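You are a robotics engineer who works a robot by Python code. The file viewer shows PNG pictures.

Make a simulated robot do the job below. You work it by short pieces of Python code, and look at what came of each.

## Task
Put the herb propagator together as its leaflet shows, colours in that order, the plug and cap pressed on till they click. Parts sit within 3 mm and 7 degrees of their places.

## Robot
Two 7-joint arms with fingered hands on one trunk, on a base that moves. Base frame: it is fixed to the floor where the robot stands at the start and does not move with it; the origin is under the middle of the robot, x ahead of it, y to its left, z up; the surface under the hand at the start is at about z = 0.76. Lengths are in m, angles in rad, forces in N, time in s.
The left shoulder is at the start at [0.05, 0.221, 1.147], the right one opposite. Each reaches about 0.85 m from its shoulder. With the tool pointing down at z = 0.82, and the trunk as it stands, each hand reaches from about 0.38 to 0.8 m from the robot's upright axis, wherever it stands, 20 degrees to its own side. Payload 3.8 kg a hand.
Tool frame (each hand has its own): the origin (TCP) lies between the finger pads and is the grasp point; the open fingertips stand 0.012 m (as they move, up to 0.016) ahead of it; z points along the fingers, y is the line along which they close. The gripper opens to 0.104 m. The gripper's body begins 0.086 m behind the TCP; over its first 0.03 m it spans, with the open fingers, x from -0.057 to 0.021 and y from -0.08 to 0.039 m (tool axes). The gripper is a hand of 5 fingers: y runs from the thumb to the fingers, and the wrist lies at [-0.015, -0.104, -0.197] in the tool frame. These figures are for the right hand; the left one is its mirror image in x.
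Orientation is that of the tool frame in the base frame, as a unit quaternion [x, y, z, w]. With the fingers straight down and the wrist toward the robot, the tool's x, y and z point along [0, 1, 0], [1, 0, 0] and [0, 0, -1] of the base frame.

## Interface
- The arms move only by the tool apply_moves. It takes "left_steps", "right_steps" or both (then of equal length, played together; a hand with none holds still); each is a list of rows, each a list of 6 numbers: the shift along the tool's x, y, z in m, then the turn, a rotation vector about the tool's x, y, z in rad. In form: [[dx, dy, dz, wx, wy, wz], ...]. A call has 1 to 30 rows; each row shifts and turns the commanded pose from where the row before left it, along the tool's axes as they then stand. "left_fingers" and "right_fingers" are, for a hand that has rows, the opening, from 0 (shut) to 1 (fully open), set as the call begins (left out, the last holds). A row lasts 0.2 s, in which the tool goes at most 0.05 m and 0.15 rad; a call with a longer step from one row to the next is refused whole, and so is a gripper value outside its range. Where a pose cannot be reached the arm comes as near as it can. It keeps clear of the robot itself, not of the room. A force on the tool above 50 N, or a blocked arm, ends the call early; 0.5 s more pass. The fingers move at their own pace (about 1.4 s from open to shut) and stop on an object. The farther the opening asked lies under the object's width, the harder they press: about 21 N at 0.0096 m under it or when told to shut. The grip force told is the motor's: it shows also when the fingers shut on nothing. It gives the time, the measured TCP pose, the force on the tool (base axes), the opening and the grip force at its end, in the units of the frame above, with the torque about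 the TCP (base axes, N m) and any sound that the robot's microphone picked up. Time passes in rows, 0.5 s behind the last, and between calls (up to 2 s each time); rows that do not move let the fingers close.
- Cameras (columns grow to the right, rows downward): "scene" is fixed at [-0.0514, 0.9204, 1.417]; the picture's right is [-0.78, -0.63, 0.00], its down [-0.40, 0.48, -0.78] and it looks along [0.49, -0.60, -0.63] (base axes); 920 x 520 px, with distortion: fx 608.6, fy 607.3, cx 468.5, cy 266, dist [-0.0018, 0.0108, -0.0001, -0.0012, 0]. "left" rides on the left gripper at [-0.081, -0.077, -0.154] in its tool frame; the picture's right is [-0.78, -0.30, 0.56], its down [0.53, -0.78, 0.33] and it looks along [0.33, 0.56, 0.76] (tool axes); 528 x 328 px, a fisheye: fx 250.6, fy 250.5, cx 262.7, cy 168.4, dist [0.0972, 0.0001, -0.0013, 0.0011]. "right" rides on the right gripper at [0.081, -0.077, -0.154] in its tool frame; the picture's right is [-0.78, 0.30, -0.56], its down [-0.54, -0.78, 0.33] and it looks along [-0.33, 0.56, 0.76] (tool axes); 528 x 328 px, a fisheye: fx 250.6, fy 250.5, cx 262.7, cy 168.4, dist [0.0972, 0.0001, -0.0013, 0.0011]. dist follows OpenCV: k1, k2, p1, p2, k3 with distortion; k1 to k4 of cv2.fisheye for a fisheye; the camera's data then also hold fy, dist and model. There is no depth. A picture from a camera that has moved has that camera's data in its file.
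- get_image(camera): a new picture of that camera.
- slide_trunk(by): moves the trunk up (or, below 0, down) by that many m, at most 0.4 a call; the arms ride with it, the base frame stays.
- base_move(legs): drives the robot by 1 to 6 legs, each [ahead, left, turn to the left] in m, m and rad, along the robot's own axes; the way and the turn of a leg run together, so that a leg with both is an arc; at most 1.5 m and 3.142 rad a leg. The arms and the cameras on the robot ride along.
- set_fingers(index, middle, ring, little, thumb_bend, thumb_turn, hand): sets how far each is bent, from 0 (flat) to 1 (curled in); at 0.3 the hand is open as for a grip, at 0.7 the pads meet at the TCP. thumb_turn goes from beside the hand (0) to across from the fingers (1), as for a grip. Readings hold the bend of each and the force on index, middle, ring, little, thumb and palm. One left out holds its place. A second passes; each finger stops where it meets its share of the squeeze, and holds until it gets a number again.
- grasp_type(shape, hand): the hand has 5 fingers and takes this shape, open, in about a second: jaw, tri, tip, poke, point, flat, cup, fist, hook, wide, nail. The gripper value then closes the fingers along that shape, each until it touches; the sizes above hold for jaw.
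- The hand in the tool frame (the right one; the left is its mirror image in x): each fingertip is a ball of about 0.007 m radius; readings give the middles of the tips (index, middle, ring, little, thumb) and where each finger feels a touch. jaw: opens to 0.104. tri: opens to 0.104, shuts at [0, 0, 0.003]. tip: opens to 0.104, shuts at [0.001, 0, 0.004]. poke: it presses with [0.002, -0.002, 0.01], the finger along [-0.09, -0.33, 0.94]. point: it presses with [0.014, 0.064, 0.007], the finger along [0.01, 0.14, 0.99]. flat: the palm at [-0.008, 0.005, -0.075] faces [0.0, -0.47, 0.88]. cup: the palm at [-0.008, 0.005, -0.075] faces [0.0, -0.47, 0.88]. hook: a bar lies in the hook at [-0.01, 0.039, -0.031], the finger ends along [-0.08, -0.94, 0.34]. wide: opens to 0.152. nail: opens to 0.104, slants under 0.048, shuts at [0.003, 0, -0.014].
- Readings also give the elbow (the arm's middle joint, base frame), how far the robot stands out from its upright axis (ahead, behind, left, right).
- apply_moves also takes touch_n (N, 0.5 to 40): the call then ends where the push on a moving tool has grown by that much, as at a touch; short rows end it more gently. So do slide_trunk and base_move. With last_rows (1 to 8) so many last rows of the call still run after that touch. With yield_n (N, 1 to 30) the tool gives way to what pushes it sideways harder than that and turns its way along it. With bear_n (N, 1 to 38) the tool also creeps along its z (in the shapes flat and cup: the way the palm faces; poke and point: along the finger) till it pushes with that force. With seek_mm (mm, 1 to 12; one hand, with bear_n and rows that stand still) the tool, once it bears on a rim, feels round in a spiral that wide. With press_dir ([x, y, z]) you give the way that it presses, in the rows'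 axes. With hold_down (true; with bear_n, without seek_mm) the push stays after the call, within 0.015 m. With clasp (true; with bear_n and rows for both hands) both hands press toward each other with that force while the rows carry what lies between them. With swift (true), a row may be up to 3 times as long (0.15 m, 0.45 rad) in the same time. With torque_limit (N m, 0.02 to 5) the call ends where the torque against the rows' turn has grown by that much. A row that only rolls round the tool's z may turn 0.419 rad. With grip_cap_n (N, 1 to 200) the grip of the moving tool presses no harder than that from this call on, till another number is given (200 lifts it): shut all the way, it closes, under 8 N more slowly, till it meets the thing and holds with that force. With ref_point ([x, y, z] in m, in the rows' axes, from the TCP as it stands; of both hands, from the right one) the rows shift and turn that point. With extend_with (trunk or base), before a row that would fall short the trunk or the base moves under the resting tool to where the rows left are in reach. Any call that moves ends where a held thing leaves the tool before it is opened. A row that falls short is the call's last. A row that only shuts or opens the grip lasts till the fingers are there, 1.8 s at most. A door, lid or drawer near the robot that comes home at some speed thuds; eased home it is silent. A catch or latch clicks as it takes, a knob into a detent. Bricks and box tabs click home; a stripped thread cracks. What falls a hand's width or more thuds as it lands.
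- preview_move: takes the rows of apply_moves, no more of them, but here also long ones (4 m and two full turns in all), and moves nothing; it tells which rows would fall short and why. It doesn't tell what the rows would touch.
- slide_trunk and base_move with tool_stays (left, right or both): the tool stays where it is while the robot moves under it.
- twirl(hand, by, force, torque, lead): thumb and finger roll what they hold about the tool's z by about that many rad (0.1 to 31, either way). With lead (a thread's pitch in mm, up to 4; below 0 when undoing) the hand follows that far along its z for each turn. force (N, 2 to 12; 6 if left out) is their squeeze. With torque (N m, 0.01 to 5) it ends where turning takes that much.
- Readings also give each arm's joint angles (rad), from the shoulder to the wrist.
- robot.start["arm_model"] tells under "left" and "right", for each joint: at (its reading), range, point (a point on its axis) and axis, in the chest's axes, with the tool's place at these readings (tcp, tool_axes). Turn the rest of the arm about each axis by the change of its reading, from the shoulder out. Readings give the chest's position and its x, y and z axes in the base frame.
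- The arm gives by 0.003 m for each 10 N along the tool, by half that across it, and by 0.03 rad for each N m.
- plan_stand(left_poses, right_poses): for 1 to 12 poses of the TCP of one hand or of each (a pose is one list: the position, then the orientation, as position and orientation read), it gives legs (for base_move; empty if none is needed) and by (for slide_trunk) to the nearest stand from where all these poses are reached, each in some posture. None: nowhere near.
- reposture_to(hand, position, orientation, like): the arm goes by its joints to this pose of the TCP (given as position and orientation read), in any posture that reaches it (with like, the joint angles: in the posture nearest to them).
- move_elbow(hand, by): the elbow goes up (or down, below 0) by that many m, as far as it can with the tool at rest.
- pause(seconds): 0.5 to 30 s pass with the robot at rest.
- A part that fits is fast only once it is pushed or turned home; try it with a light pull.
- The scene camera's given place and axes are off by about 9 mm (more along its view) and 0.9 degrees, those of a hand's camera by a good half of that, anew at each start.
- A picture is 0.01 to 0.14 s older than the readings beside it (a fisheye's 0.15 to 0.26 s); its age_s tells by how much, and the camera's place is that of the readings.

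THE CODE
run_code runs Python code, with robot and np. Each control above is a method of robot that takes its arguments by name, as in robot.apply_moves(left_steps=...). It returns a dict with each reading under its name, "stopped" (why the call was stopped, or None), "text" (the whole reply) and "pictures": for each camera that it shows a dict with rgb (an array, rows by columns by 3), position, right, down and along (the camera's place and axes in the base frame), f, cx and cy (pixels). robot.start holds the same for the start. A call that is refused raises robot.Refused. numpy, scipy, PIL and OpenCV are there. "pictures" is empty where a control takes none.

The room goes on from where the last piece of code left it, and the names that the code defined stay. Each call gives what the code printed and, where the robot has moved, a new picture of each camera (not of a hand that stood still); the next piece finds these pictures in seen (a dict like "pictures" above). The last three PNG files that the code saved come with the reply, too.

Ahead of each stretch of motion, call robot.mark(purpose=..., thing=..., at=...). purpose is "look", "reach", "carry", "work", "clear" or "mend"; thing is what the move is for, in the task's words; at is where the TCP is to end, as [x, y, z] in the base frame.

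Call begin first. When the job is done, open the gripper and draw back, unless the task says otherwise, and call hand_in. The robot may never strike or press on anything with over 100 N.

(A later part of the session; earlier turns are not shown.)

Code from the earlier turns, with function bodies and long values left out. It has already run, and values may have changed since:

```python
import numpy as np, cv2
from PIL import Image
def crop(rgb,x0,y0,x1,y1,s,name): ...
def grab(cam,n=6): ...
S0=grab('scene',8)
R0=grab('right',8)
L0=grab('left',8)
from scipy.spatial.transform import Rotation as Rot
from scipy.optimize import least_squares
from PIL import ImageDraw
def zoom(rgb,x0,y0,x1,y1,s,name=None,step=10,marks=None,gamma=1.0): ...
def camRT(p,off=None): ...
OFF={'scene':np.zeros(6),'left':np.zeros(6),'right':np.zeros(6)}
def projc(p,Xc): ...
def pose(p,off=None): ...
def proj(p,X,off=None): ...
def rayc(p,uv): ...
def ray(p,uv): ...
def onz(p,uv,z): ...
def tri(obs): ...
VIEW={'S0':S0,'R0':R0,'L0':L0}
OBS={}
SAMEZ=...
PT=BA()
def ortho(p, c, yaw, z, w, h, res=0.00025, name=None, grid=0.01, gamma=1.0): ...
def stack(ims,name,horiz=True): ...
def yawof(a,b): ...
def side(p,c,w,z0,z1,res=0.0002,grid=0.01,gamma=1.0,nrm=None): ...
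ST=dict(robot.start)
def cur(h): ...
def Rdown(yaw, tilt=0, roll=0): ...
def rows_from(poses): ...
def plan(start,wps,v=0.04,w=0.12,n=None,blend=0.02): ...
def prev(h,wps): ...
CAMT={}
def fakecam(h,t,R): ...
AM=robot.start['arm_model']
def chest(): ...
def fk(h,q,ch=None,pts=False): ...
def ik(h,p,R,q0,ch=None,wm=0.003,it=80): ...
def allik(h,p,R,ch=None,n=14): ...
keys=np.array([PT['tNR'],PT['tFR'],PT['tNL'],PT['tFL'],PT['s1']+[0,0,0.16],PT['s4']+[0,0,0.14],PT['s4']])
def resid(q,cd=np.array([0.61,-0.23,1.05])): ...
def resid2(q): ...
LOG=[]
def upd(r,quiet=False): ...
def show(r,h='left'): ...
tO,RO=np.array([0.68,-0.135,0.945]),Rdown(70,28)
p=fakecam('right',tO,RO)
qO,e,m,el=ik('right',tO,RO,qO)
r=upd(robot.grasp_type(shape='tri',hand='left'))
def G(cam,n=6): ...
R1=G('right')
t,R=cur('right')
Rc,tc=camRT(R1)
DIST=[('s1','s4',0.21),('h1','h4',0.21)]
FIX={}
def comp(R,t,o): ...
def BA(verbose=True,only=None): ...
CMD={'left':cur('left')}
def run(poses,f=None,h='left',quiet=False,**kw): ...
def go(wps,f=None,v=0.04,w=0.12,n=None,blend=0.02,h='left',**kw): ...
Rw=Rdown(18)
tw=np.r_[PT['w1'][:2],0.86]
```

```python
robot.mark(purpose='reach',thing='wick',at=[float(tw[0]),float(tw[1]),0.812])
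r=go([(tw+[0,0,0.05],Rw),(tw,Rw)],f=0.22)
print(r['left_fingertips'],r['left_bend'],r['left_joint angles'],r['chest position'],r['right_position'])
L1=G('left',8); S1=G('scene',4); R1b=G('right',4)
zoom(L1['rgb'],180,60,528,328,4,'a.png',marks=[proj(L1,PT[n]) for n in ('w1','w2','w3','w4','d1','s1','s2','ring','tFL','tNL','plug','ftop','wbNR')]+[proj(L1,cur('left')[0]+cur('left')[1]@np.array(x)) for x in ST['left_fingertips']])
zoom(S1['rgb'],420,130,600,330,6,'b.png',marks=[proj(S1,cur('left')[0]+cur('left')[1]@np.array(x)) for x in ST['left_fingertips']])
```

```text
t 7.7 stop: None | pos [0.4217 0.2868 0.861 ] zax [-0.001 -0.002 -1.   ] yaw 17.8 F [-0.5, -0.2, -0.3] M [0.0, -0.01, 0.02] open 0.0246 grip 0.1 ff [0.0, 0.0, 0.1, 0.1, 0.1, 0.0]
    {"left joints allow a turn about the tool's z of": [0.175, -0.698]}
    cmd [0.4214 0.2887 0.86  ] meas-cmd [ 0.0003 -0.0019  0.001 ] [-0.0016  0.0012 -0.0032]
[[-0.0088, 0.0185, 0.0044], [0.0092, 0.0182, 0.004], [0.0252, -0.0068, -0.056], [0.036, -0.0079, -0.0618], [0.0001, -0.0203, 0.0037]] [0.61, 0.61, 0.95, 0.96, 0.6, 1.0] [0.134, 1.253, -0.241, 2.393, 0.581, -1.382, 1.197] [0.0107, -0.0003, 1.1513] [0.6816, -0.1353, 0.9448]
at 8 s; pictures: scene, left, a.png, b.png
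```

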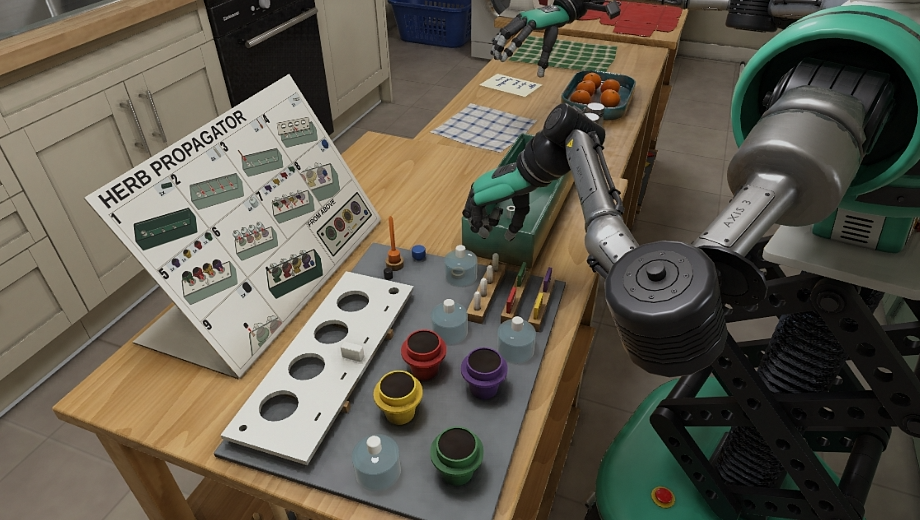

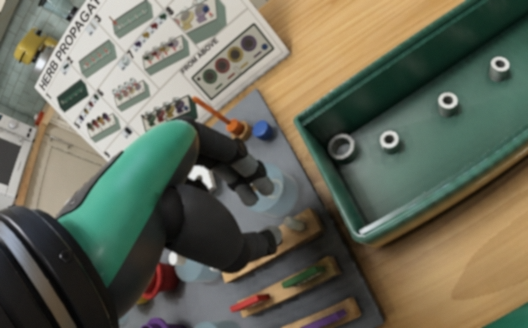

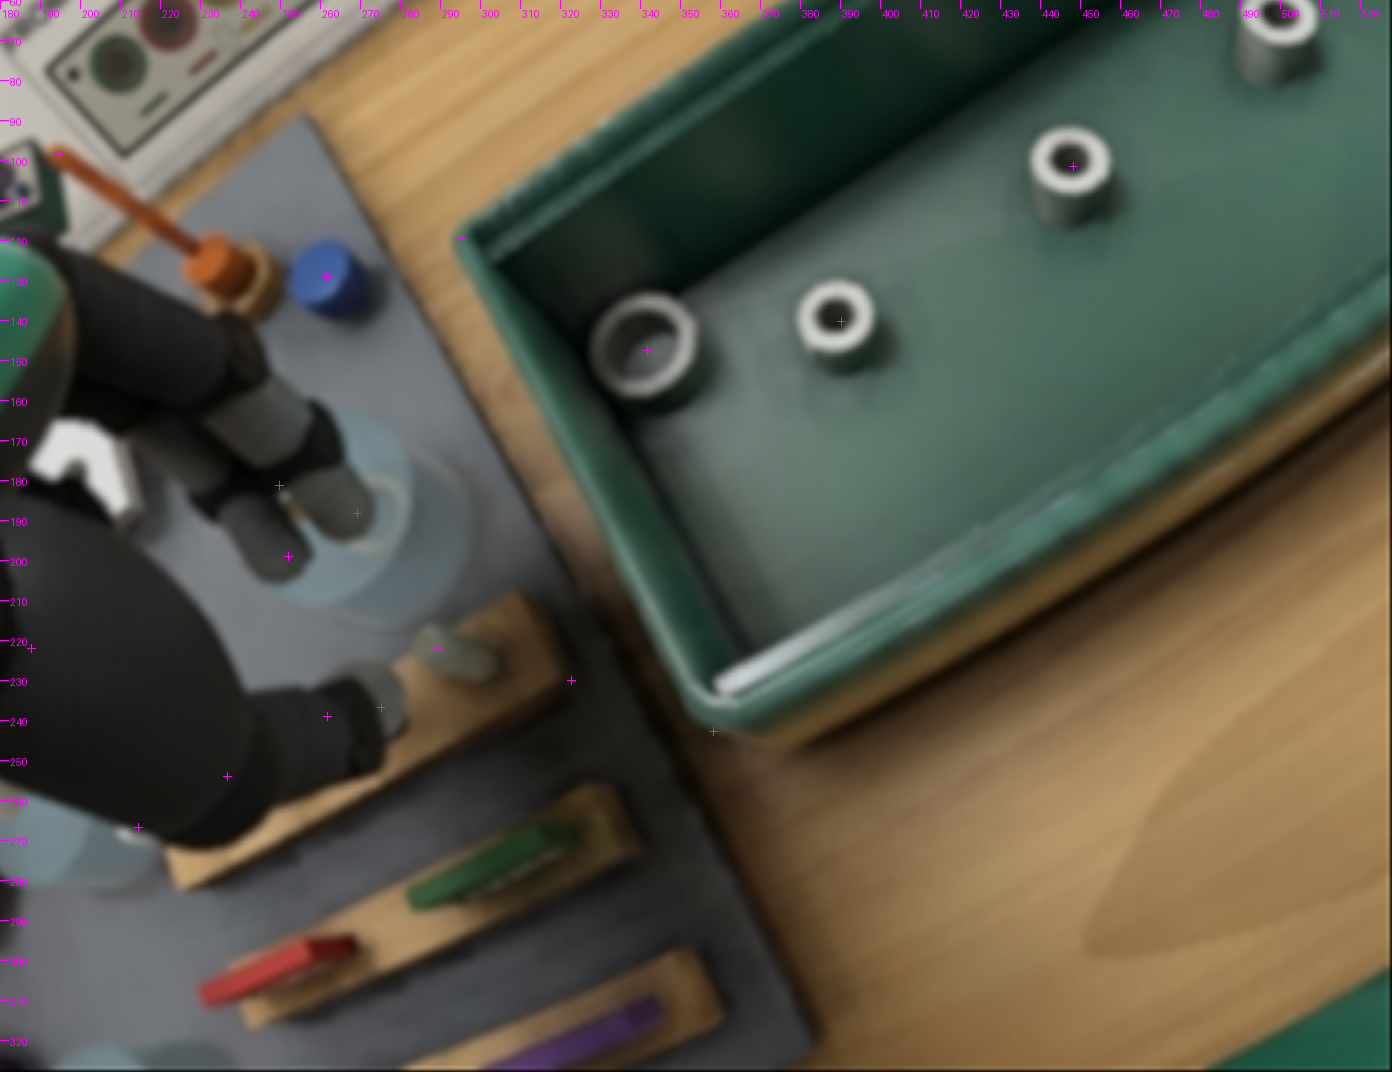

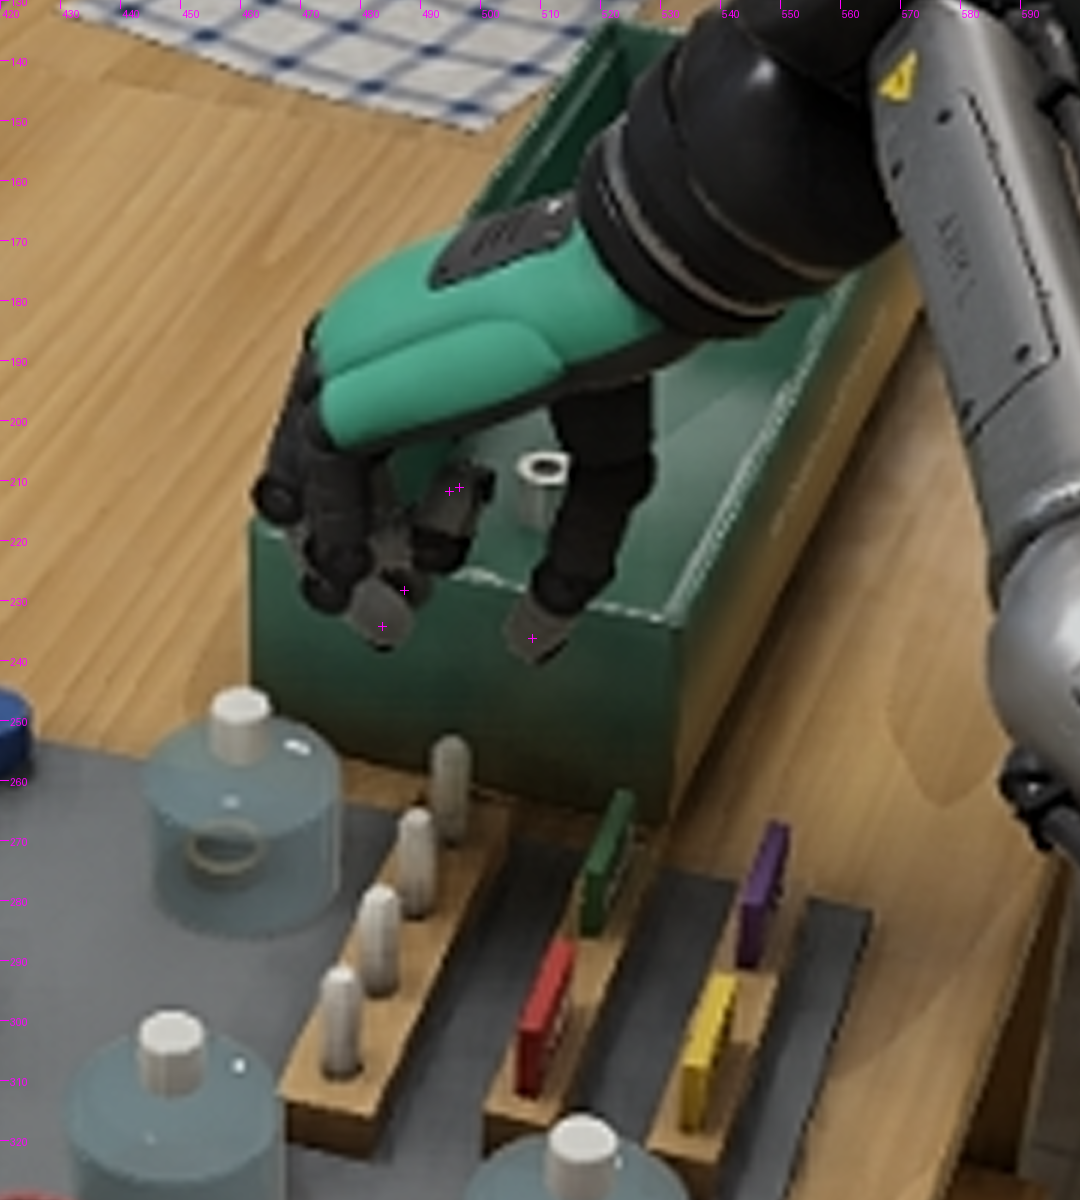

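```python
ch0=(np.array(robot.start['chest position']),np.array(robot.start['chest axes']).T)
for h,p in (('left',L0),('right',R0)):
    t,R=fk(h,AM[h]['at'],ch0); U,_,Vt=np.linalg.svd(R); R=U@Vt; Rc,tc=camRT(p); print(h,R.T@Rc,R.T@(tc-t))
    CAMT[h]=(R.T@Rc,R.T@(tc-t))
def tcpof(p):
    Rc,tc=camRT(p); A,b=CAMT[p['cam']]; R=Rc@A.T; return tc-R@b,R
t,R=tcpof(L1); print(t,Rot.from_matrix(R@Rw.T).as_rotvec(),fk('left',ST['left_joint angles'])[0])
t,R=tcpof(R1); print(t,Rot.from_matrix(R@RO.T).as_rotvec(),fk('right',ST['right_joint angles'])[0])
t,R=tcpof(R1b); print(t,Rot.from_matrix(R@RO.T).as_rotvec())
def circ(p,c,r,n=(0,0,1),k=40):
    n=np.array(n,float); n/=np.linalg.norm(n); a=np.cross(n,[1,0.01,0]); a/=np.linalg.norm(a); b=np.cross(n,a)
    th=np.linspace(0,2*np.pi,k); return proj(p,np.array(c)+r*(np.cos(th)[:,None]*a+np.sin(th)[:,None]*b))
def ball(p,c,r): return circ(p,c,r,np.array(c)-pose(p)[1])
t,R=tcpof(L1); tips=t+np.array(ST['left_fingertips'])@R.T
zoom(L1['rgb'],230,150,330,260,11,'a.png',marks=[ball(L1,tips[i],0.007) for i in (0,1,4)],gamma=0.6)
zoom(L1['rgb'],320,50,528,170,6.5,'b.png')
zoom(R1b['rgb'],0,0,140,80,9,'c.png',marks=[ball(R1b,tips[i],0.007) for i in (0,1,4)],gamma=0.6)
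```

```text
left [[-0.7757  0.5355  0.3341]
 [-0.2962 -0.7763  0.5565]
 [ 0.5573  0.3327  0.7607]] [-0.0813 -0.077  -0.1536]
right [[-0.7761 -0.535  -0.3338]
 [ 0.2961 -0.7766  0.5561]
 [-0.5567  0.3328  0.7611]] [ 0.0797 -0.0768 -0.1546]
[0.4203 0.2868 0.8629] [-0.0028  0.0006 -0.0014] [0.4201 0.2857 0.8616]
[ 0.6802 -0.1345  0.945 ] [-0.0003 -0.0018 -0.0014] [ 0.6799 -0.1352  0.9445]
[ 0.6803 -0.1345  0.945 ] [-0.0002 -0.0018 -0.0015]
at 8 s; pictures: a.png, b.png, c.png
```

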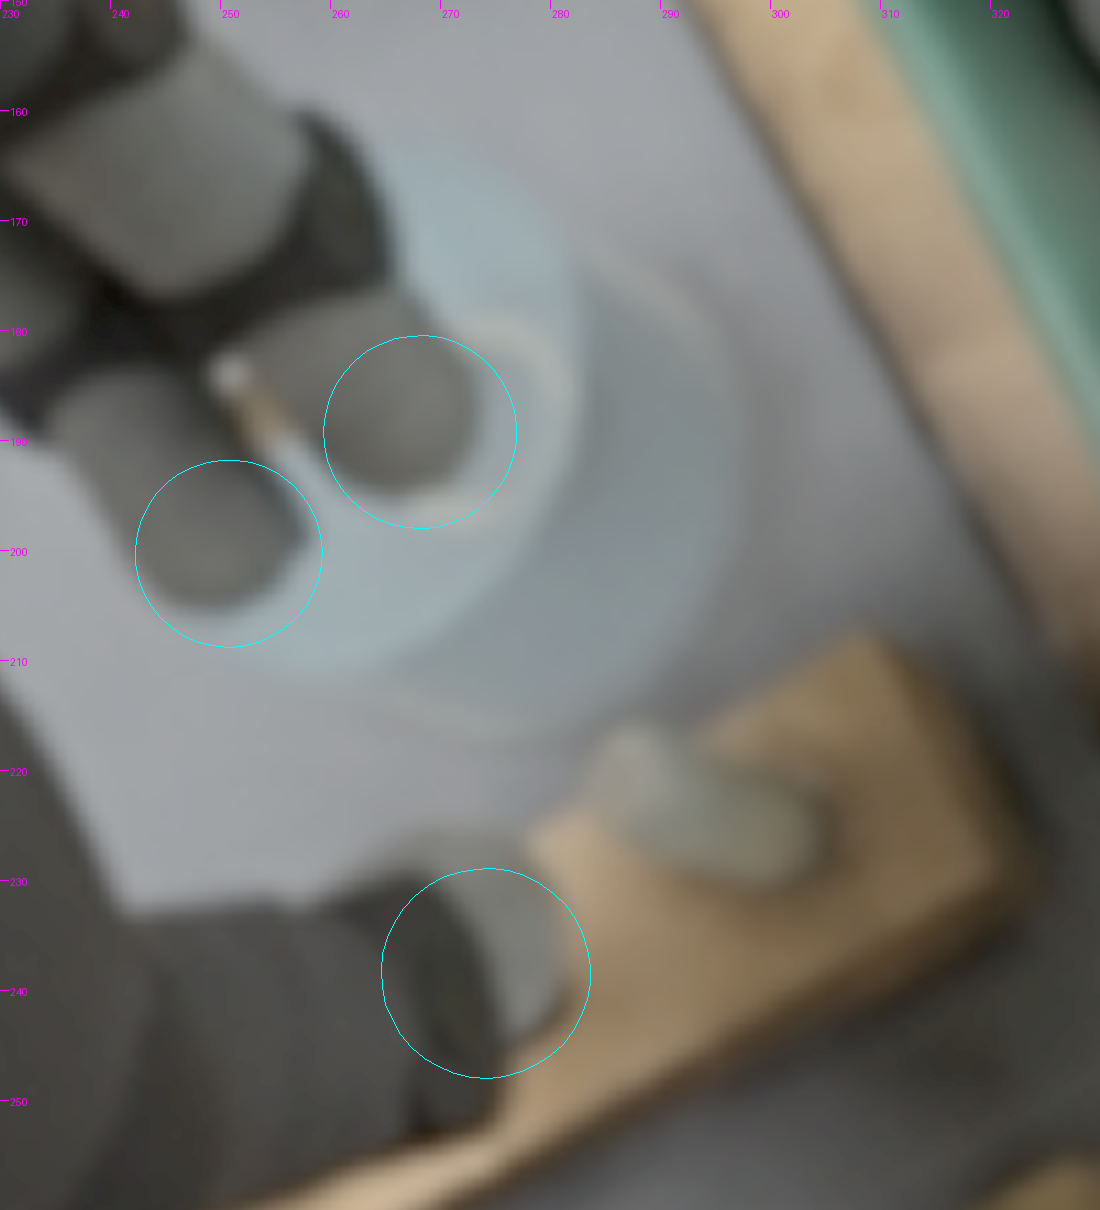

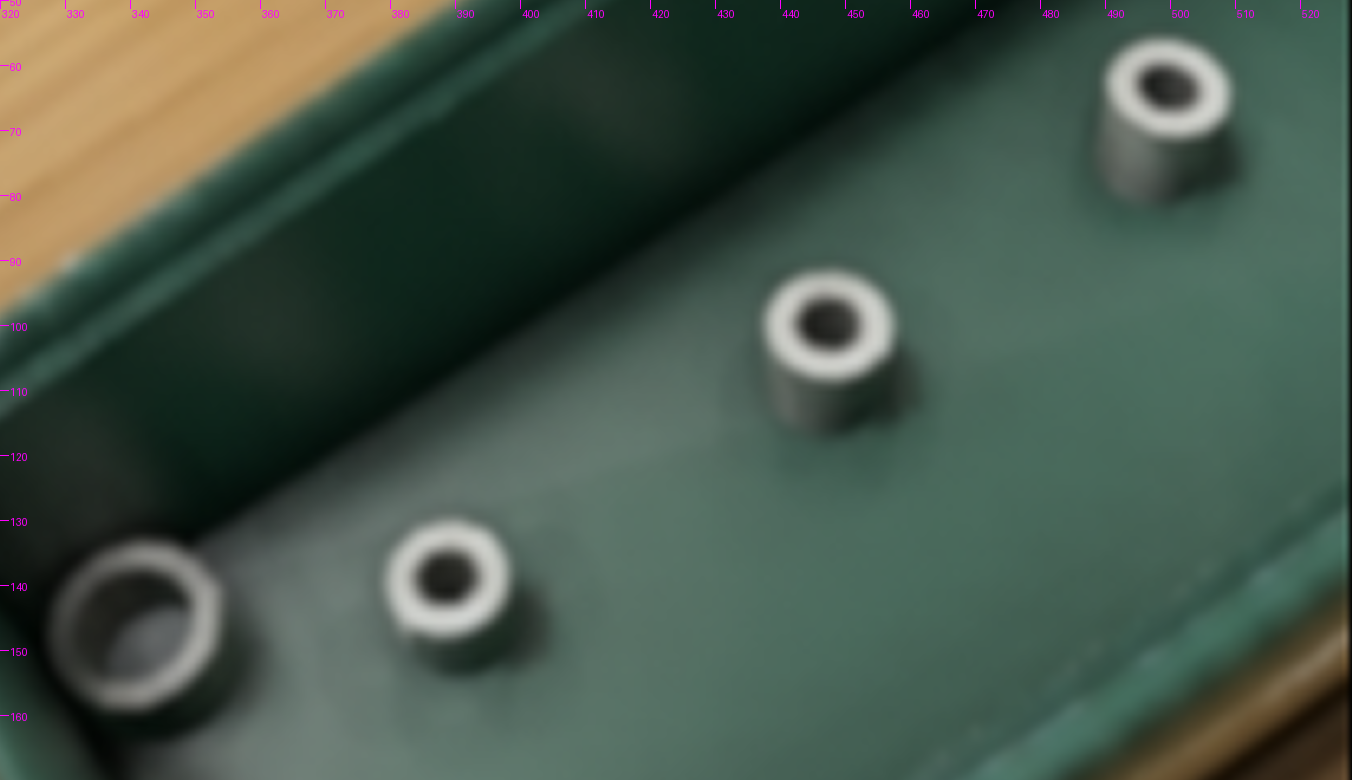

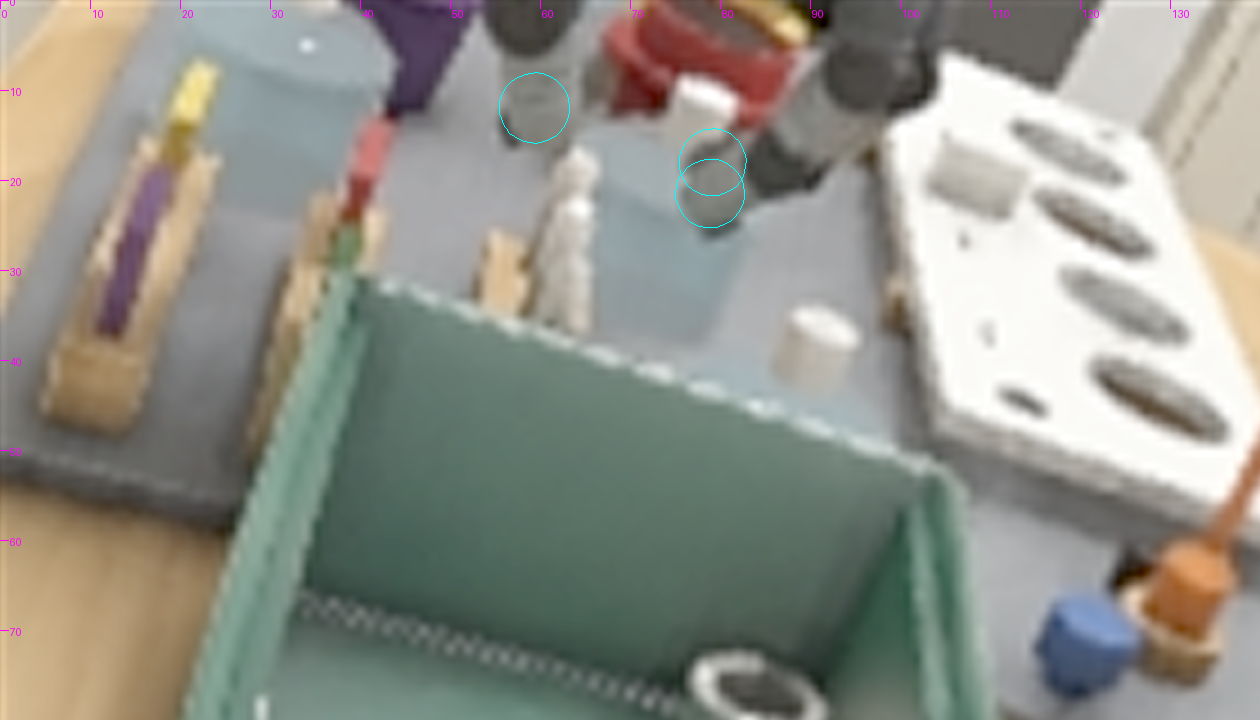

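```python
Mx=np.diag([-1,1,1.])
A=(CAMT['left'][0]+Mx@CAMT['right'][0]@Mx)/2; U,_,Vt=np.linalg.svd(A); A=U@Vt
CAMT={'left':(A,np.array([-0.081,-0.077,-0.154])),'right':(Mx@A@Mx,np.array([0.081,-0.077,-0.154]))}
VIEW['L1']=L1
OBS['L1']=dict(s1=(388.8,138.9),s2=(447.5,100),s3=(499.7,63.4),ring=(340.9,146),w1=(287.5,220.6),ftop=(194.3,98.6),plug=(260,128.7),matF=(256.2,88),matN=(383.7,320),wbNR=(321.5,229))
TIPO=[('left',(-0.0088,0.0183,0.0042),(265,186.3)),('left',(0.009,0.0183,0.0042),(249,197)),('left',(0.0001,-0.0203,0.0035),(272.5,235)),
      ('right',(0.006,0.0585,0.003),(280.3,157.7)),('right',(-0.011,0.059,0.004),(294.8,168)),('right',(-0.028,0.0595,0.0),(310.7,175.6)),('right',(0,-0.0595,0.002),(239,301))]
XT=[('L1','S0',(0.0001,-0.0203,0.0035),(509.2,235.6)),('L1','S0',(0.009,0.0183,0.0042),(484,233.5)),('L1','R1',(0.0001,-0.0203,0.0035),(59.3,12)),('L1','R1',(-0.0088,0.0183,0.0042),(79.2,22.2))]
def toolproj(h,X,off=None):
    R,t=comp(*CAMT[h],OFF[h] if off is None else off); X=np.asarray(X,float); o=projc(L0,(np.atleast_2d(X)-t)@R); return o[0] if X.ndim==1 else o
def BA(verbose=True,only=None):
    vs=list(OBS); hv=[v for v in vs if VIEW[v]['cam']!='scene']
    names=sorted({n for v in OBS for n in OBS[v] if sum(n in OBS[w] for w in OBS)>=2})
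    X0=np.array([PT[n] if n in PT else tri([(VIEW[v],OBS[v][n]) for v in OBS if n in OBS[v]]) for n in names])
    ix={n:i for i,n in enumerate(names)}; nv=len(hv); k0=18+6*nv
    base={v:(tcpof(VIEW[v])[::-1] if v in hv else camRT(VIEW[v])) for v in vs}
    ids={v:[ix[n] for n in OBS[v] if n in ix] for v in vs}; uvs={v:np.array([OBS[v][n] for n in OBS[v] if n in ix]) for v in vs}
    def poses(x):
        off={'scene':x[:6],'left':x[6:12],'right':x[12:18]}; o={}; T={}
        for v in vs:
            c=VIEW[v]['cam']
            if v in hv:
                i=18+6*hv.index(v); R,t=comp(*base[v],x[i:i+6]); T[v]=(t,R); A,b=comp(*CAMT[c],off[c]); o[v]=(R@A,t+R@b)
            else: o[v]=comp(*base[v],off[c])
        return o,T,off
    def res(x):
        X=x[k0:].reshape(-1,3); r=[]; ps,T,off=poses(x)
        for v in vs:
            R,t=ps[v]; r.append(((projc(VIEW[v],(X[ids[v]]-t)@R)-uvs[v])/0.35).ravel())
        for h,Xt,uv in TIPO: r.append((toolproj(h,Xt,off[h])-uv)/0.9)
        for a,b,Xt,uv in XT:
            R,t=ps[b]; r.append((projc(VIEW[b],(T[a][0]+T[a][1]@Xt-t)@R)[0]-uv)/0.6)
        r.append(x[:3]/0.007); r.append(x[3:6]/0.009)
        for k in (6,12): r.append(x[k:k+3]/0.003); r.append(x[k+3:k+6]/0.005)
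        for i in range(nv): r.append(x[18+6*i:21+6*i]/0.0006); r.append(x[21+6*i:24+6*i]/0.002)
        for g in SAMEZ:
            z=X[[ix[n] for n in g if n in ix],2]; r.append((z-z.mean())/0.0003)
        r.append([(np.linalg.norm(X[ix[a]]-X[ix[b]])-d)/0.0003 for a,b,d in DIST])
        for n,(c,sg) in FIX.items(): r.append((X[ix[n]]-c)/np.array(sg))
        return np.concatenate(r)
    s=least_squares(res,np.r_[OFF['scene'],OFF['left'],OFF['right'],np.zeros(6*nv),X0.ravel()],loss='soft_l1',f_scale=2,x_scale=0.001)
    for i,k in enumerate(('scene','left','right')): OFF[k]=s.x[6*i:6*i+6].copy()
    ps,T,_=poses(s.x)
    for v,rt in ps.items(): VIEW[v]['RT']=rt
    for v in T: VIEW[v]['T']=T[v]
    for n in names: PT[n]=s.x[k0:].reshape(-1,3)[ix[n]]
    if verbose:
        print(OFF)
        for i,v in enumerate(hv): print(v,s.x[18+6*i:24+6*i],T[v][0])
        print('tips',[np.round(toolproj(h,Xt)-uv,1).tolist() for h,Xt,uv in TIPO],[np.round(proj(VIEW[b],T[a][0]+T[a][1]@Xt)-uv,1).tolist() for a,b,Xt,uv in XT])
        for n in names:
            if only is None or n in only: print(n,PT[n],{v:np.round(proj(VIEW[v],PT[n])-OBS[v][n],1).tolist() for v in OBS if n in OBS[v]})
BA(only=['s1','s2','s3','s4','w1','w2','w3','w4','ring','ftop','matF','matN','tFR','d1','h1','h4','plug','wbNR'])
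```

```text
{'scene': array([-0.0093, -0.0071,  0.0032, -0.0024, -0.0004, -0.0073]), 'left': array([ 0.0008, -0.0002, -0.0023, -0.0138, -0.0001, -0.0099]), 'right': array([-0.0041, -0.0026,  0.0042,  0.0039, -0.002 , -0.0059])}
R0 [ 0.0002 -0.0001  0.0001  0.     -0.0004 -0.0015] [0.4295 0.0318 1.0669]
L0 [-0.      0.0003 -0.0004  0.0003 -0.0017 -0.001 ] [0.3213 0.418  1.1055]
R1 [ 0.0004 -0.0002  0.0001 -0.0001  0.      0.0002] [ 0.681  -0.1351  0.9455]
L1 [-0.0002  0.0002  0.0002  0.0001  0.0014 -0.0008] [0.4206 0.2864 0.8624]
tips [[1.3, 0.5], [0.4, 0.5], [-0.7, 0.6], [0.4, -0.0], [-0.4, 0.3], [0.3, 0.9], [0.6, -1.4]] [[-0.1, -0.2], [0.1, 0.0], [0.7, 0.3], [0.2, -0.4]]
d1 [0.4657 0.3232 0.8285] {'S0': [-0.0, -0.2], 'R0': [0.0, -0.0], 'L0': [-0.0, 0.1], 'R1': [-0.1, 0.0]}
ftop [0.5704 0.373  0.8694] {'S0': [-0.1, 0.3], 'R0': [-0.2, 0.7], 'L0': [0.0, 0.0], 'R1': [0.1, -0.0], 'L1': [-0.2, -0.5]}
h1 [0.4608 0.6909 0.7909] {'S0': [-0.0, -0.2], 'R1': [-0.1, -0.1]}
h4 [0.5371 0.4951 0.7909] {'S0': [-0.0, 0.0], 'L0': [-0.3, -0.0], 'R1': [-0.4, 0.0]}
matF [0.648  0.3506 0.7677] {'S0': [-0.1, 0.1], 'R0': [-0.0, -0.4], 'L0': [0.6, 0.0], 'R1': [0.4, -0.2], 'L1': [0.3, 0.2]}
matN [0.3237 0.2222 0.7676] {'S0': [-0.3, -0.0], 'R0': [-0.5, -0.6], 'L0': [0.3, 0.0], 'L1': [0.4, 0.1]}
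plug [0.552  0.332  0.7895] {'S0': [0.1, 0.2], 'R0': [-0.2, 0.2], 'L0': [-0.1, 0.2], 'R1': [0.6, -0.4], 'L1': [0.2, -0.3]}
ring [0.4962 0.236  0.7834] {'R0': [0.3, -0.1], 'R1': [-0.2, -0.0], 'L1': [-0.1, 0.1]}
s1 [0.4881 0.1868 0.7838] {'R0': [0.1, -0.2], 'L0': [0.0, 0.1], 'R1': [0.1, -0.1], 'L1': [0.1, 0.1]}
s2 [0.5103 0.1203 0.7838] {'S0': [0.2, -0.1], 'R0': [0.4, 0.0], 'L0': [0.1, 0.2], 'R1': [-0.0, -0.0], 'L1': [-0.2, -0.0]}
s3 [0.5325 0.0537 0.7839] {'S0': [0.1, 0.0], 'R0': [0.3, 0.0], 'L0': [0.2, -0.0], 'R1': [0.0, 0.0], 'L1': [-0.3, 0.1]}
s4 [ 0.5546 -0.0124  0.7838] {'S0': [0.0, -0.0], 'R0': [0.2, -0.0], 'L0': [-0.0, 0.1], 'R1': [-0.0, -0.0]}
tFR [ 0.6199 -0.0597  0.8349] {'S0': [-0.8, -0.2], 'R0': [-0.1, -0.1], 'L0': [0.1, -0.1], 'R1': [-0.4, 0.1]}
w1 [0.4208 0.2886 0.8162] {'S0': [-0.1, 0.2], 'R0': [-0.1, 0.1], 'L0': [-0.0, -0.4], 'L1': [0.0, 0.0]}
w2 [0.4087 0.3194 0.8161] {'S0': [-0.0, -0.1], 'R0': [0.0, 0.1], 'L0': [-0.1, -0.0]}
w3 [0.3965 0.3502 0.8161] {'S0': [0.1, -0.1], 'L0': [-0.1, 0.0]}
w4 [0.3847 0.3812 0.8161] {'S0': [-0.2, -0.1], 'L0': [0.2, 0.2]}
wbNR [0.4141 0.2682 0.7852] {'S0': [0.5, 0.0], 'R0': [-0.2, -0.3], 'L0': [0.3, -0.3], 'L1': [-0.1, -0.1]}
at 8 s; pictures: none, as the robot has not moved
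```

```python
def planeview(p,o,eu,ev,w,h,res=0.0002,grid=0.01,gamma=1.0,marks=None):
    # image right = eu, image down = ev, centred at o
    nu,nv=int(w/res),int(h/res); eu=np.array(eu,float); ev=np.array(ev,float)
    U,V=np.meshgrid((np.arange(nu)-nu/2)*res,(np.arange(nv)-nv/2)*res)
    X=np.array(o)+U[...,None]*eu+V[...,None]*ev
    uv=proj(p,X.reshape(-1,3)).reshape(nv,nu,2).astype(np.float32)
    im=cv2.remap(p['rgb'],uv[...,0],uv[...,1],cv2.INTER_CUBIC)
    if gamma!=1: im=(255*(im/255.)**gamma).astype(np.uint8)
    im=Image.fromarray(im); d=ImageDraw.Draw(im)
    for k in range(-int(w/2/grid),int(w/2/grid)+1):
        u=nu/2+k*grid/res; d.line([(u,0),(u,8)],fill=(255,0,255)); d.text((u+2,8),'%g'%round(k*grid*1000),fill=(255,0,255))
        for j in range(-int(h/2/grid),int(h/2/grid)+1):
            v=nv/2+j*grid/res; d.ellipse([u-1,v-1,u+1,v+1],fill=(255,0,255))
    for k in range(-int(h/2/grid),int(h/2/grid)+1):
        v=nv/2+k*grid/res; d.line([(0,v),(8,v)],fill=(255,0,255)); d.text((10,v-4),'%g'%round(k*grid*1000),fill=(255,0,255))
    return im
t,R=L1['T']; R1b['RT']=R1['RT']
stack([planeview(R1b,t+R@[-0.009,0,0],R[:,1],R[:,2],0.14,0.16,gamma=0.6),planeview(L1,t+R@[-0.009,0,0],R[:,1],R[:,2],0.14,0.16,gamma=0.5)],'a.png')
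planeview(S1,t+R@[0.009,0,-0.03],-R[:,1],R[:,2],0.18,0.18,gamma=0.5).save('b.png')
```

```text
at 8 s; pictures: a.png, b.png
```

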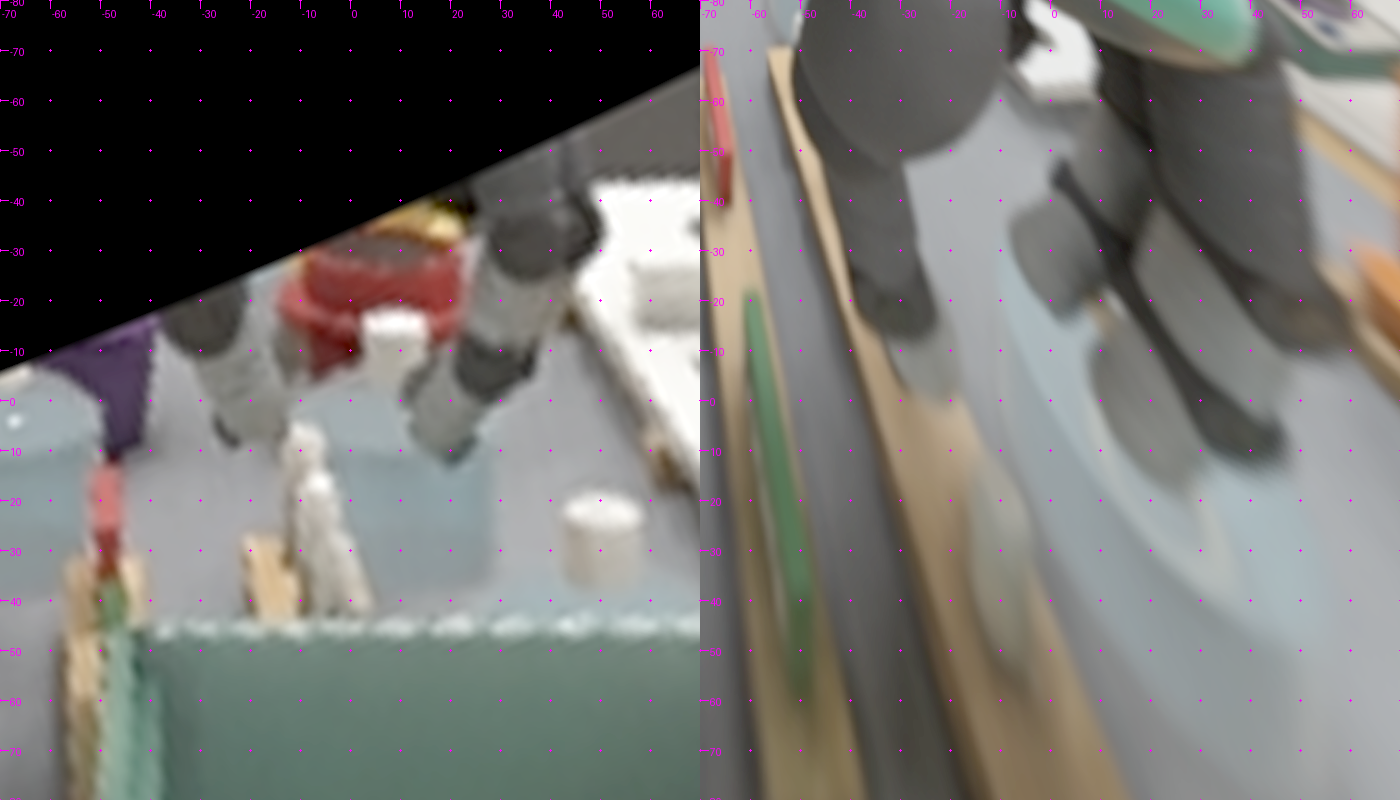

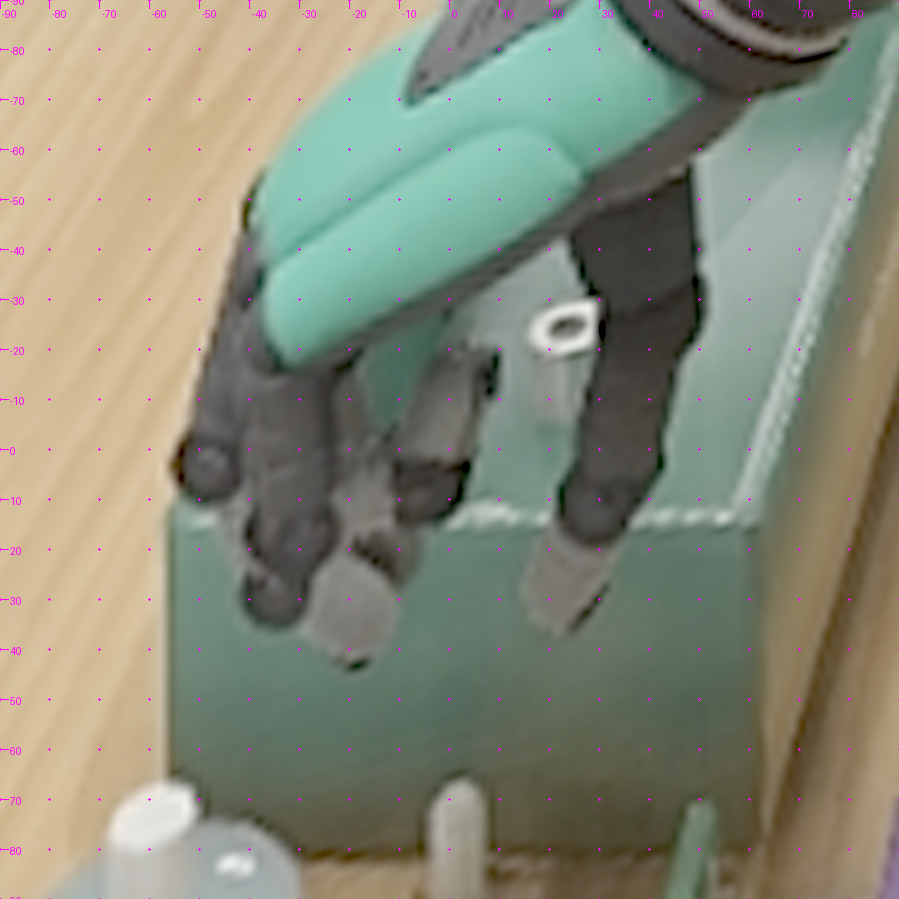

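```python
CMD['left']=(L1['T'][0].copy(),Rw.copy())
yv=Rw[:,1]
tg=np.r_[PT['w1'][:2],0.8142]-0.001*yv
robot.mark(purpose='reach',thing='wick',at=tg.tolist())
r=go([(tg+[0,0,0.02],Rw),(tg,Rw)],f=0.165,v=0.015,blend=0.005)
def look(n=6,cams=('left',)):
    out=[G(c,n) for c in cams]
    for p in out:
        if p['cam']=='scene': p['RT']=S0['RT']
        elif p['cam']=='right':
            t,R=tcpof(p); t1,R1_=tcpof(RREF)
            if np.linalg.norm(t-t1)<0.002: p['RT']=RREF['RT']
        else:
            t,R=tcpof(p); print('cam-implied tcp',t,'minus cmd',t-CMD['left'][0],Rot.from_matrix(R@CMD['left'][1].T).as_rotvec())
    return out if len(out)>1 else out[0]
RREF=R1
La,Sa=look(6,('left','scene'))
print(ST['left_fingertips'])
def cyl(p,c0,c1,r):
    c0=np.array(c0,float);c1=np.array(c1,float); ax=c1-c0; e=np.cross(ax,c0-pose(p)[1]); e/=np.linalg.norm(e)
    return [circ(p,c0,r,ax),circ(p,c1,r,ax),proj(p,np.linspace(c0+r*e,c1+r*e,5)),proj(p,np.linspace(c0-r*e,c1-r*e,5))]
def tipsw():
    t,R=CMD['left']; return t+np.array(ST['left_fingertips'])@R.T
w=PT['w1']
zoom(La['rgb'],230,160,330,260,10,'a.png',marks=[ball(La,x,0.007) for x in tipsw()[[0,1,4]]]+cyl(La,np.r_[w[:2],0.785],np.r_[w[:2],0.813],0.0045),gamma=0.6)
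zoom(Sa['rgb'],450,220,540,310,10,'b.png',gamma=0.6)
```

```text
t 9.1 stop: None | pos [0.4204 0.2895 0.814 ] zax [ 0.002 -0.001 -1.   ] yaw 17.8 F [0.9, -0.5, -0.4] M [-0.01, -0.01, 0.0] open 0.0176 grip 0.1 ff [0.1, 0.1, 0.1, 0.0, 0.0, 0.1]
    {"left joints allow a turn about the tool's z of": [0.873, -0.873]}
    cmd [0.4199 0.2883 0.8142] meas-cmd [ 0.0005  0.0012 -0.0002] [-0.0012 -0.0016 -0.0032]
cam-implied tcp [0.4201 0.2884 0.8131] minus cmd [ 0.0002  0.0002 -0.0011] [-0.0029  0.0013 -0.001 ]
[[-0.0091, 0.016, 0.004], [0.0085, 0.0157, 0.0037], [0.0239, -0.0072, -0.0552], [0.036, -0.0079, -0.0618], [0.0002, -0.0158, 0.0028]]
at 9 s; pictures: scene, left, a.png, b.png
```

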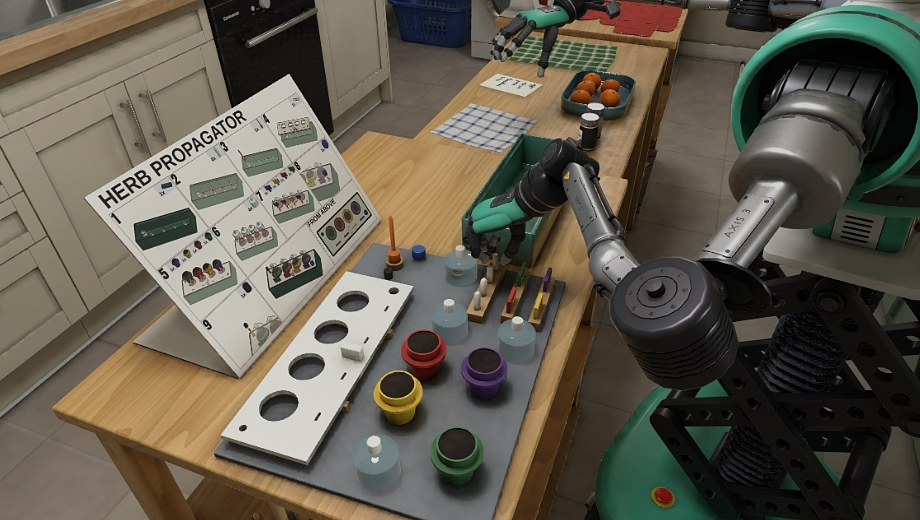

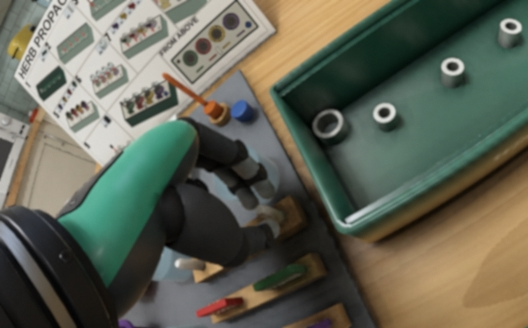

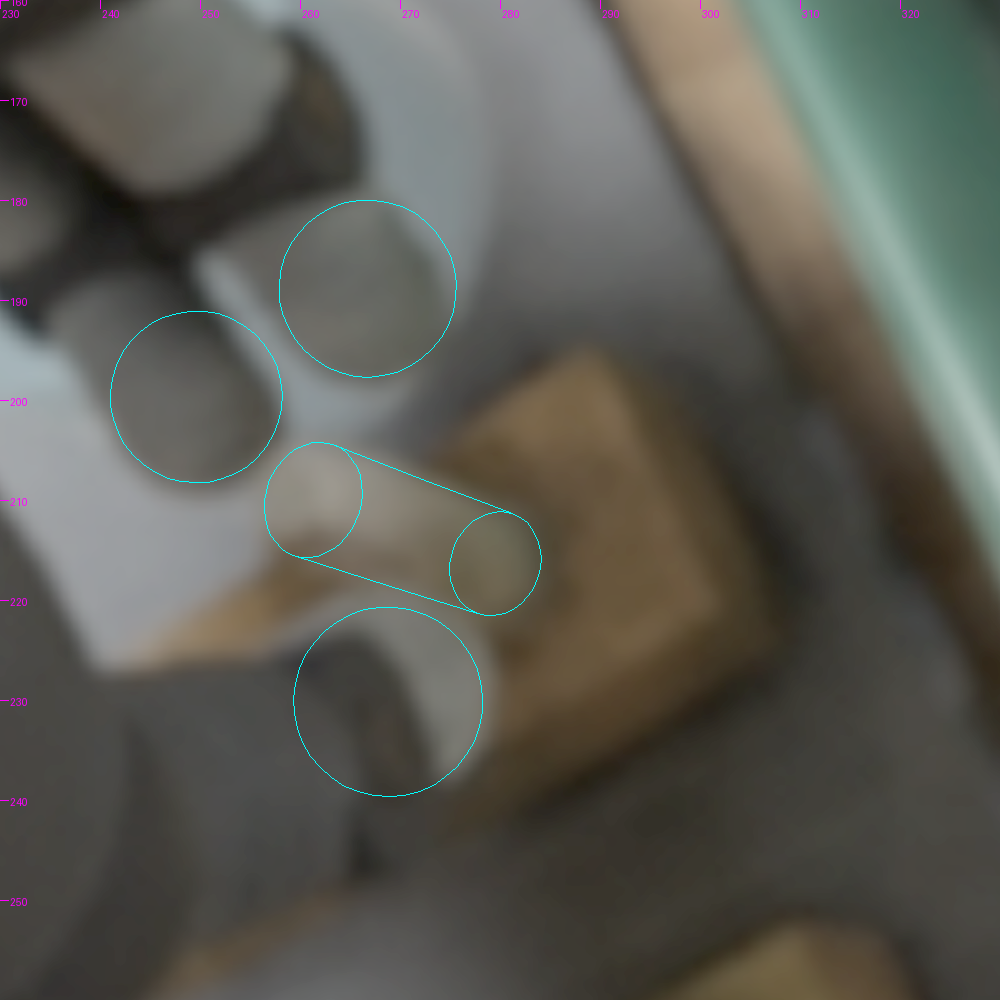

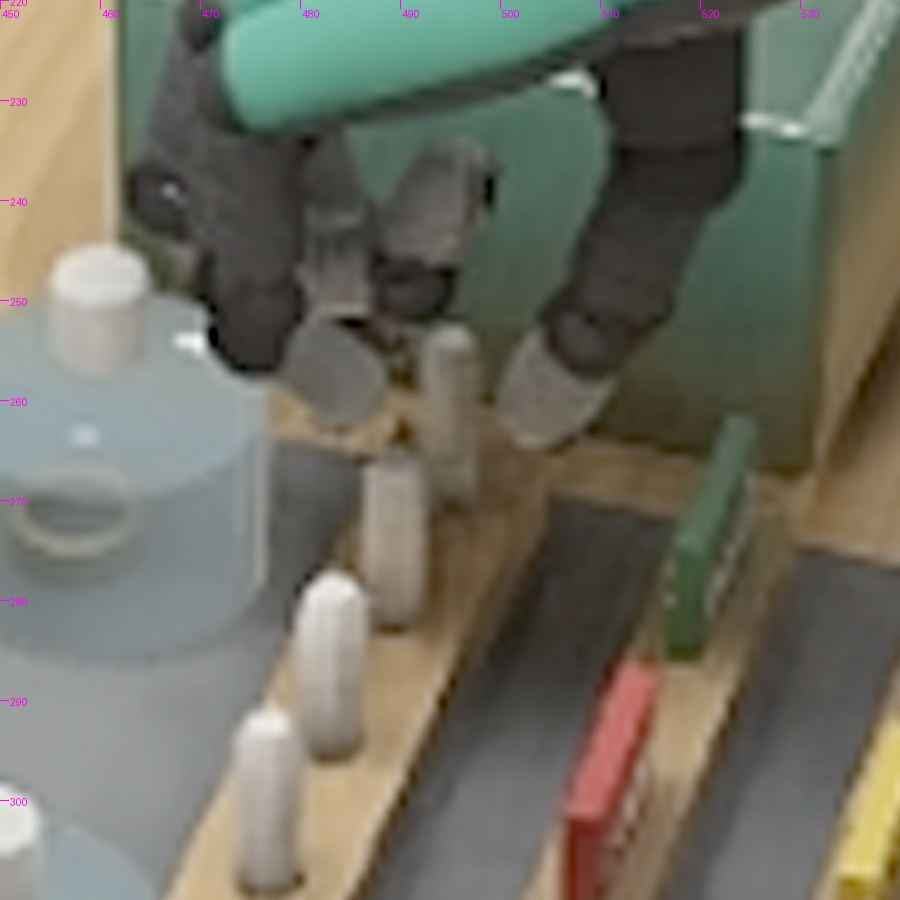

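```python
def grip(f,n=1,**kw):
    return run([CMD['left']]*(n+1),f,**kw)
r=grip(0.0,grip_cap_n=9)
print(ST['left_fingertips'],ST['left_bend'])
La,Sa=look(6,('left','scene'))
zoom(La['rgb'],230,160,330,260,10,'a.png',marks=[ball(La,x,0.007) for x in tipsw()[[0,1,4]]]+cyl(La,np.r_[w[:2],0.785],np.r_[w[:2],0.813],0.0045),gamma=0.6)
zoom(Sa['rgb'],450,220,540,310,10,'b.png',gamma=0.6)
```

```text
t 10.6 stop: None | pos [0.4203 0.2893 0.8126] zax [ 0.002 -0.001 -1.   ] yaw 17.8 F [1.2, -0.4, 1.0] M [0.02, 0.02, 0.0] open 0.0013 grip 6.7 ff [3.9, 2.2, 0.0, 0.0, 5.0, 0.0]
    {'left_mean force': [0.2, 0.07, 0.21], 'left_touch': [[-0.0055, 0.0039, 0.0035], [0.0037, 0.0029, 0.0036], None, None, [-0.0003, -0.003, 0.0031]], "left joints allow a turn about the tool's z of": [0.873, -0.873]}
    cmd [0.4199 0.2883 0.8142] meas-cmd [ 0.0004  0.001  -0.0016] [-0.0012 -0.0016 -0.0032]
[[-0.009, 0.0073, 0.0042], [0.0088, 0.005, 0.0031], [0.0249, -0.007, -0.0617], [0.0362, -0.0072, -0.0664], [-0.0004, -0.0093, 0.0026]] [0.69, 0.71, 0.99, 1.0, 0.68, 1.0]
cam-implied tcp [0.4213 0.288  0.8122] minus cmd [ 0.0014 -0.0003 -0.002 ] [-0.0018 -0.002   0.    ]
at 11 s; pictures: scene, left, a.png, b.png
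```

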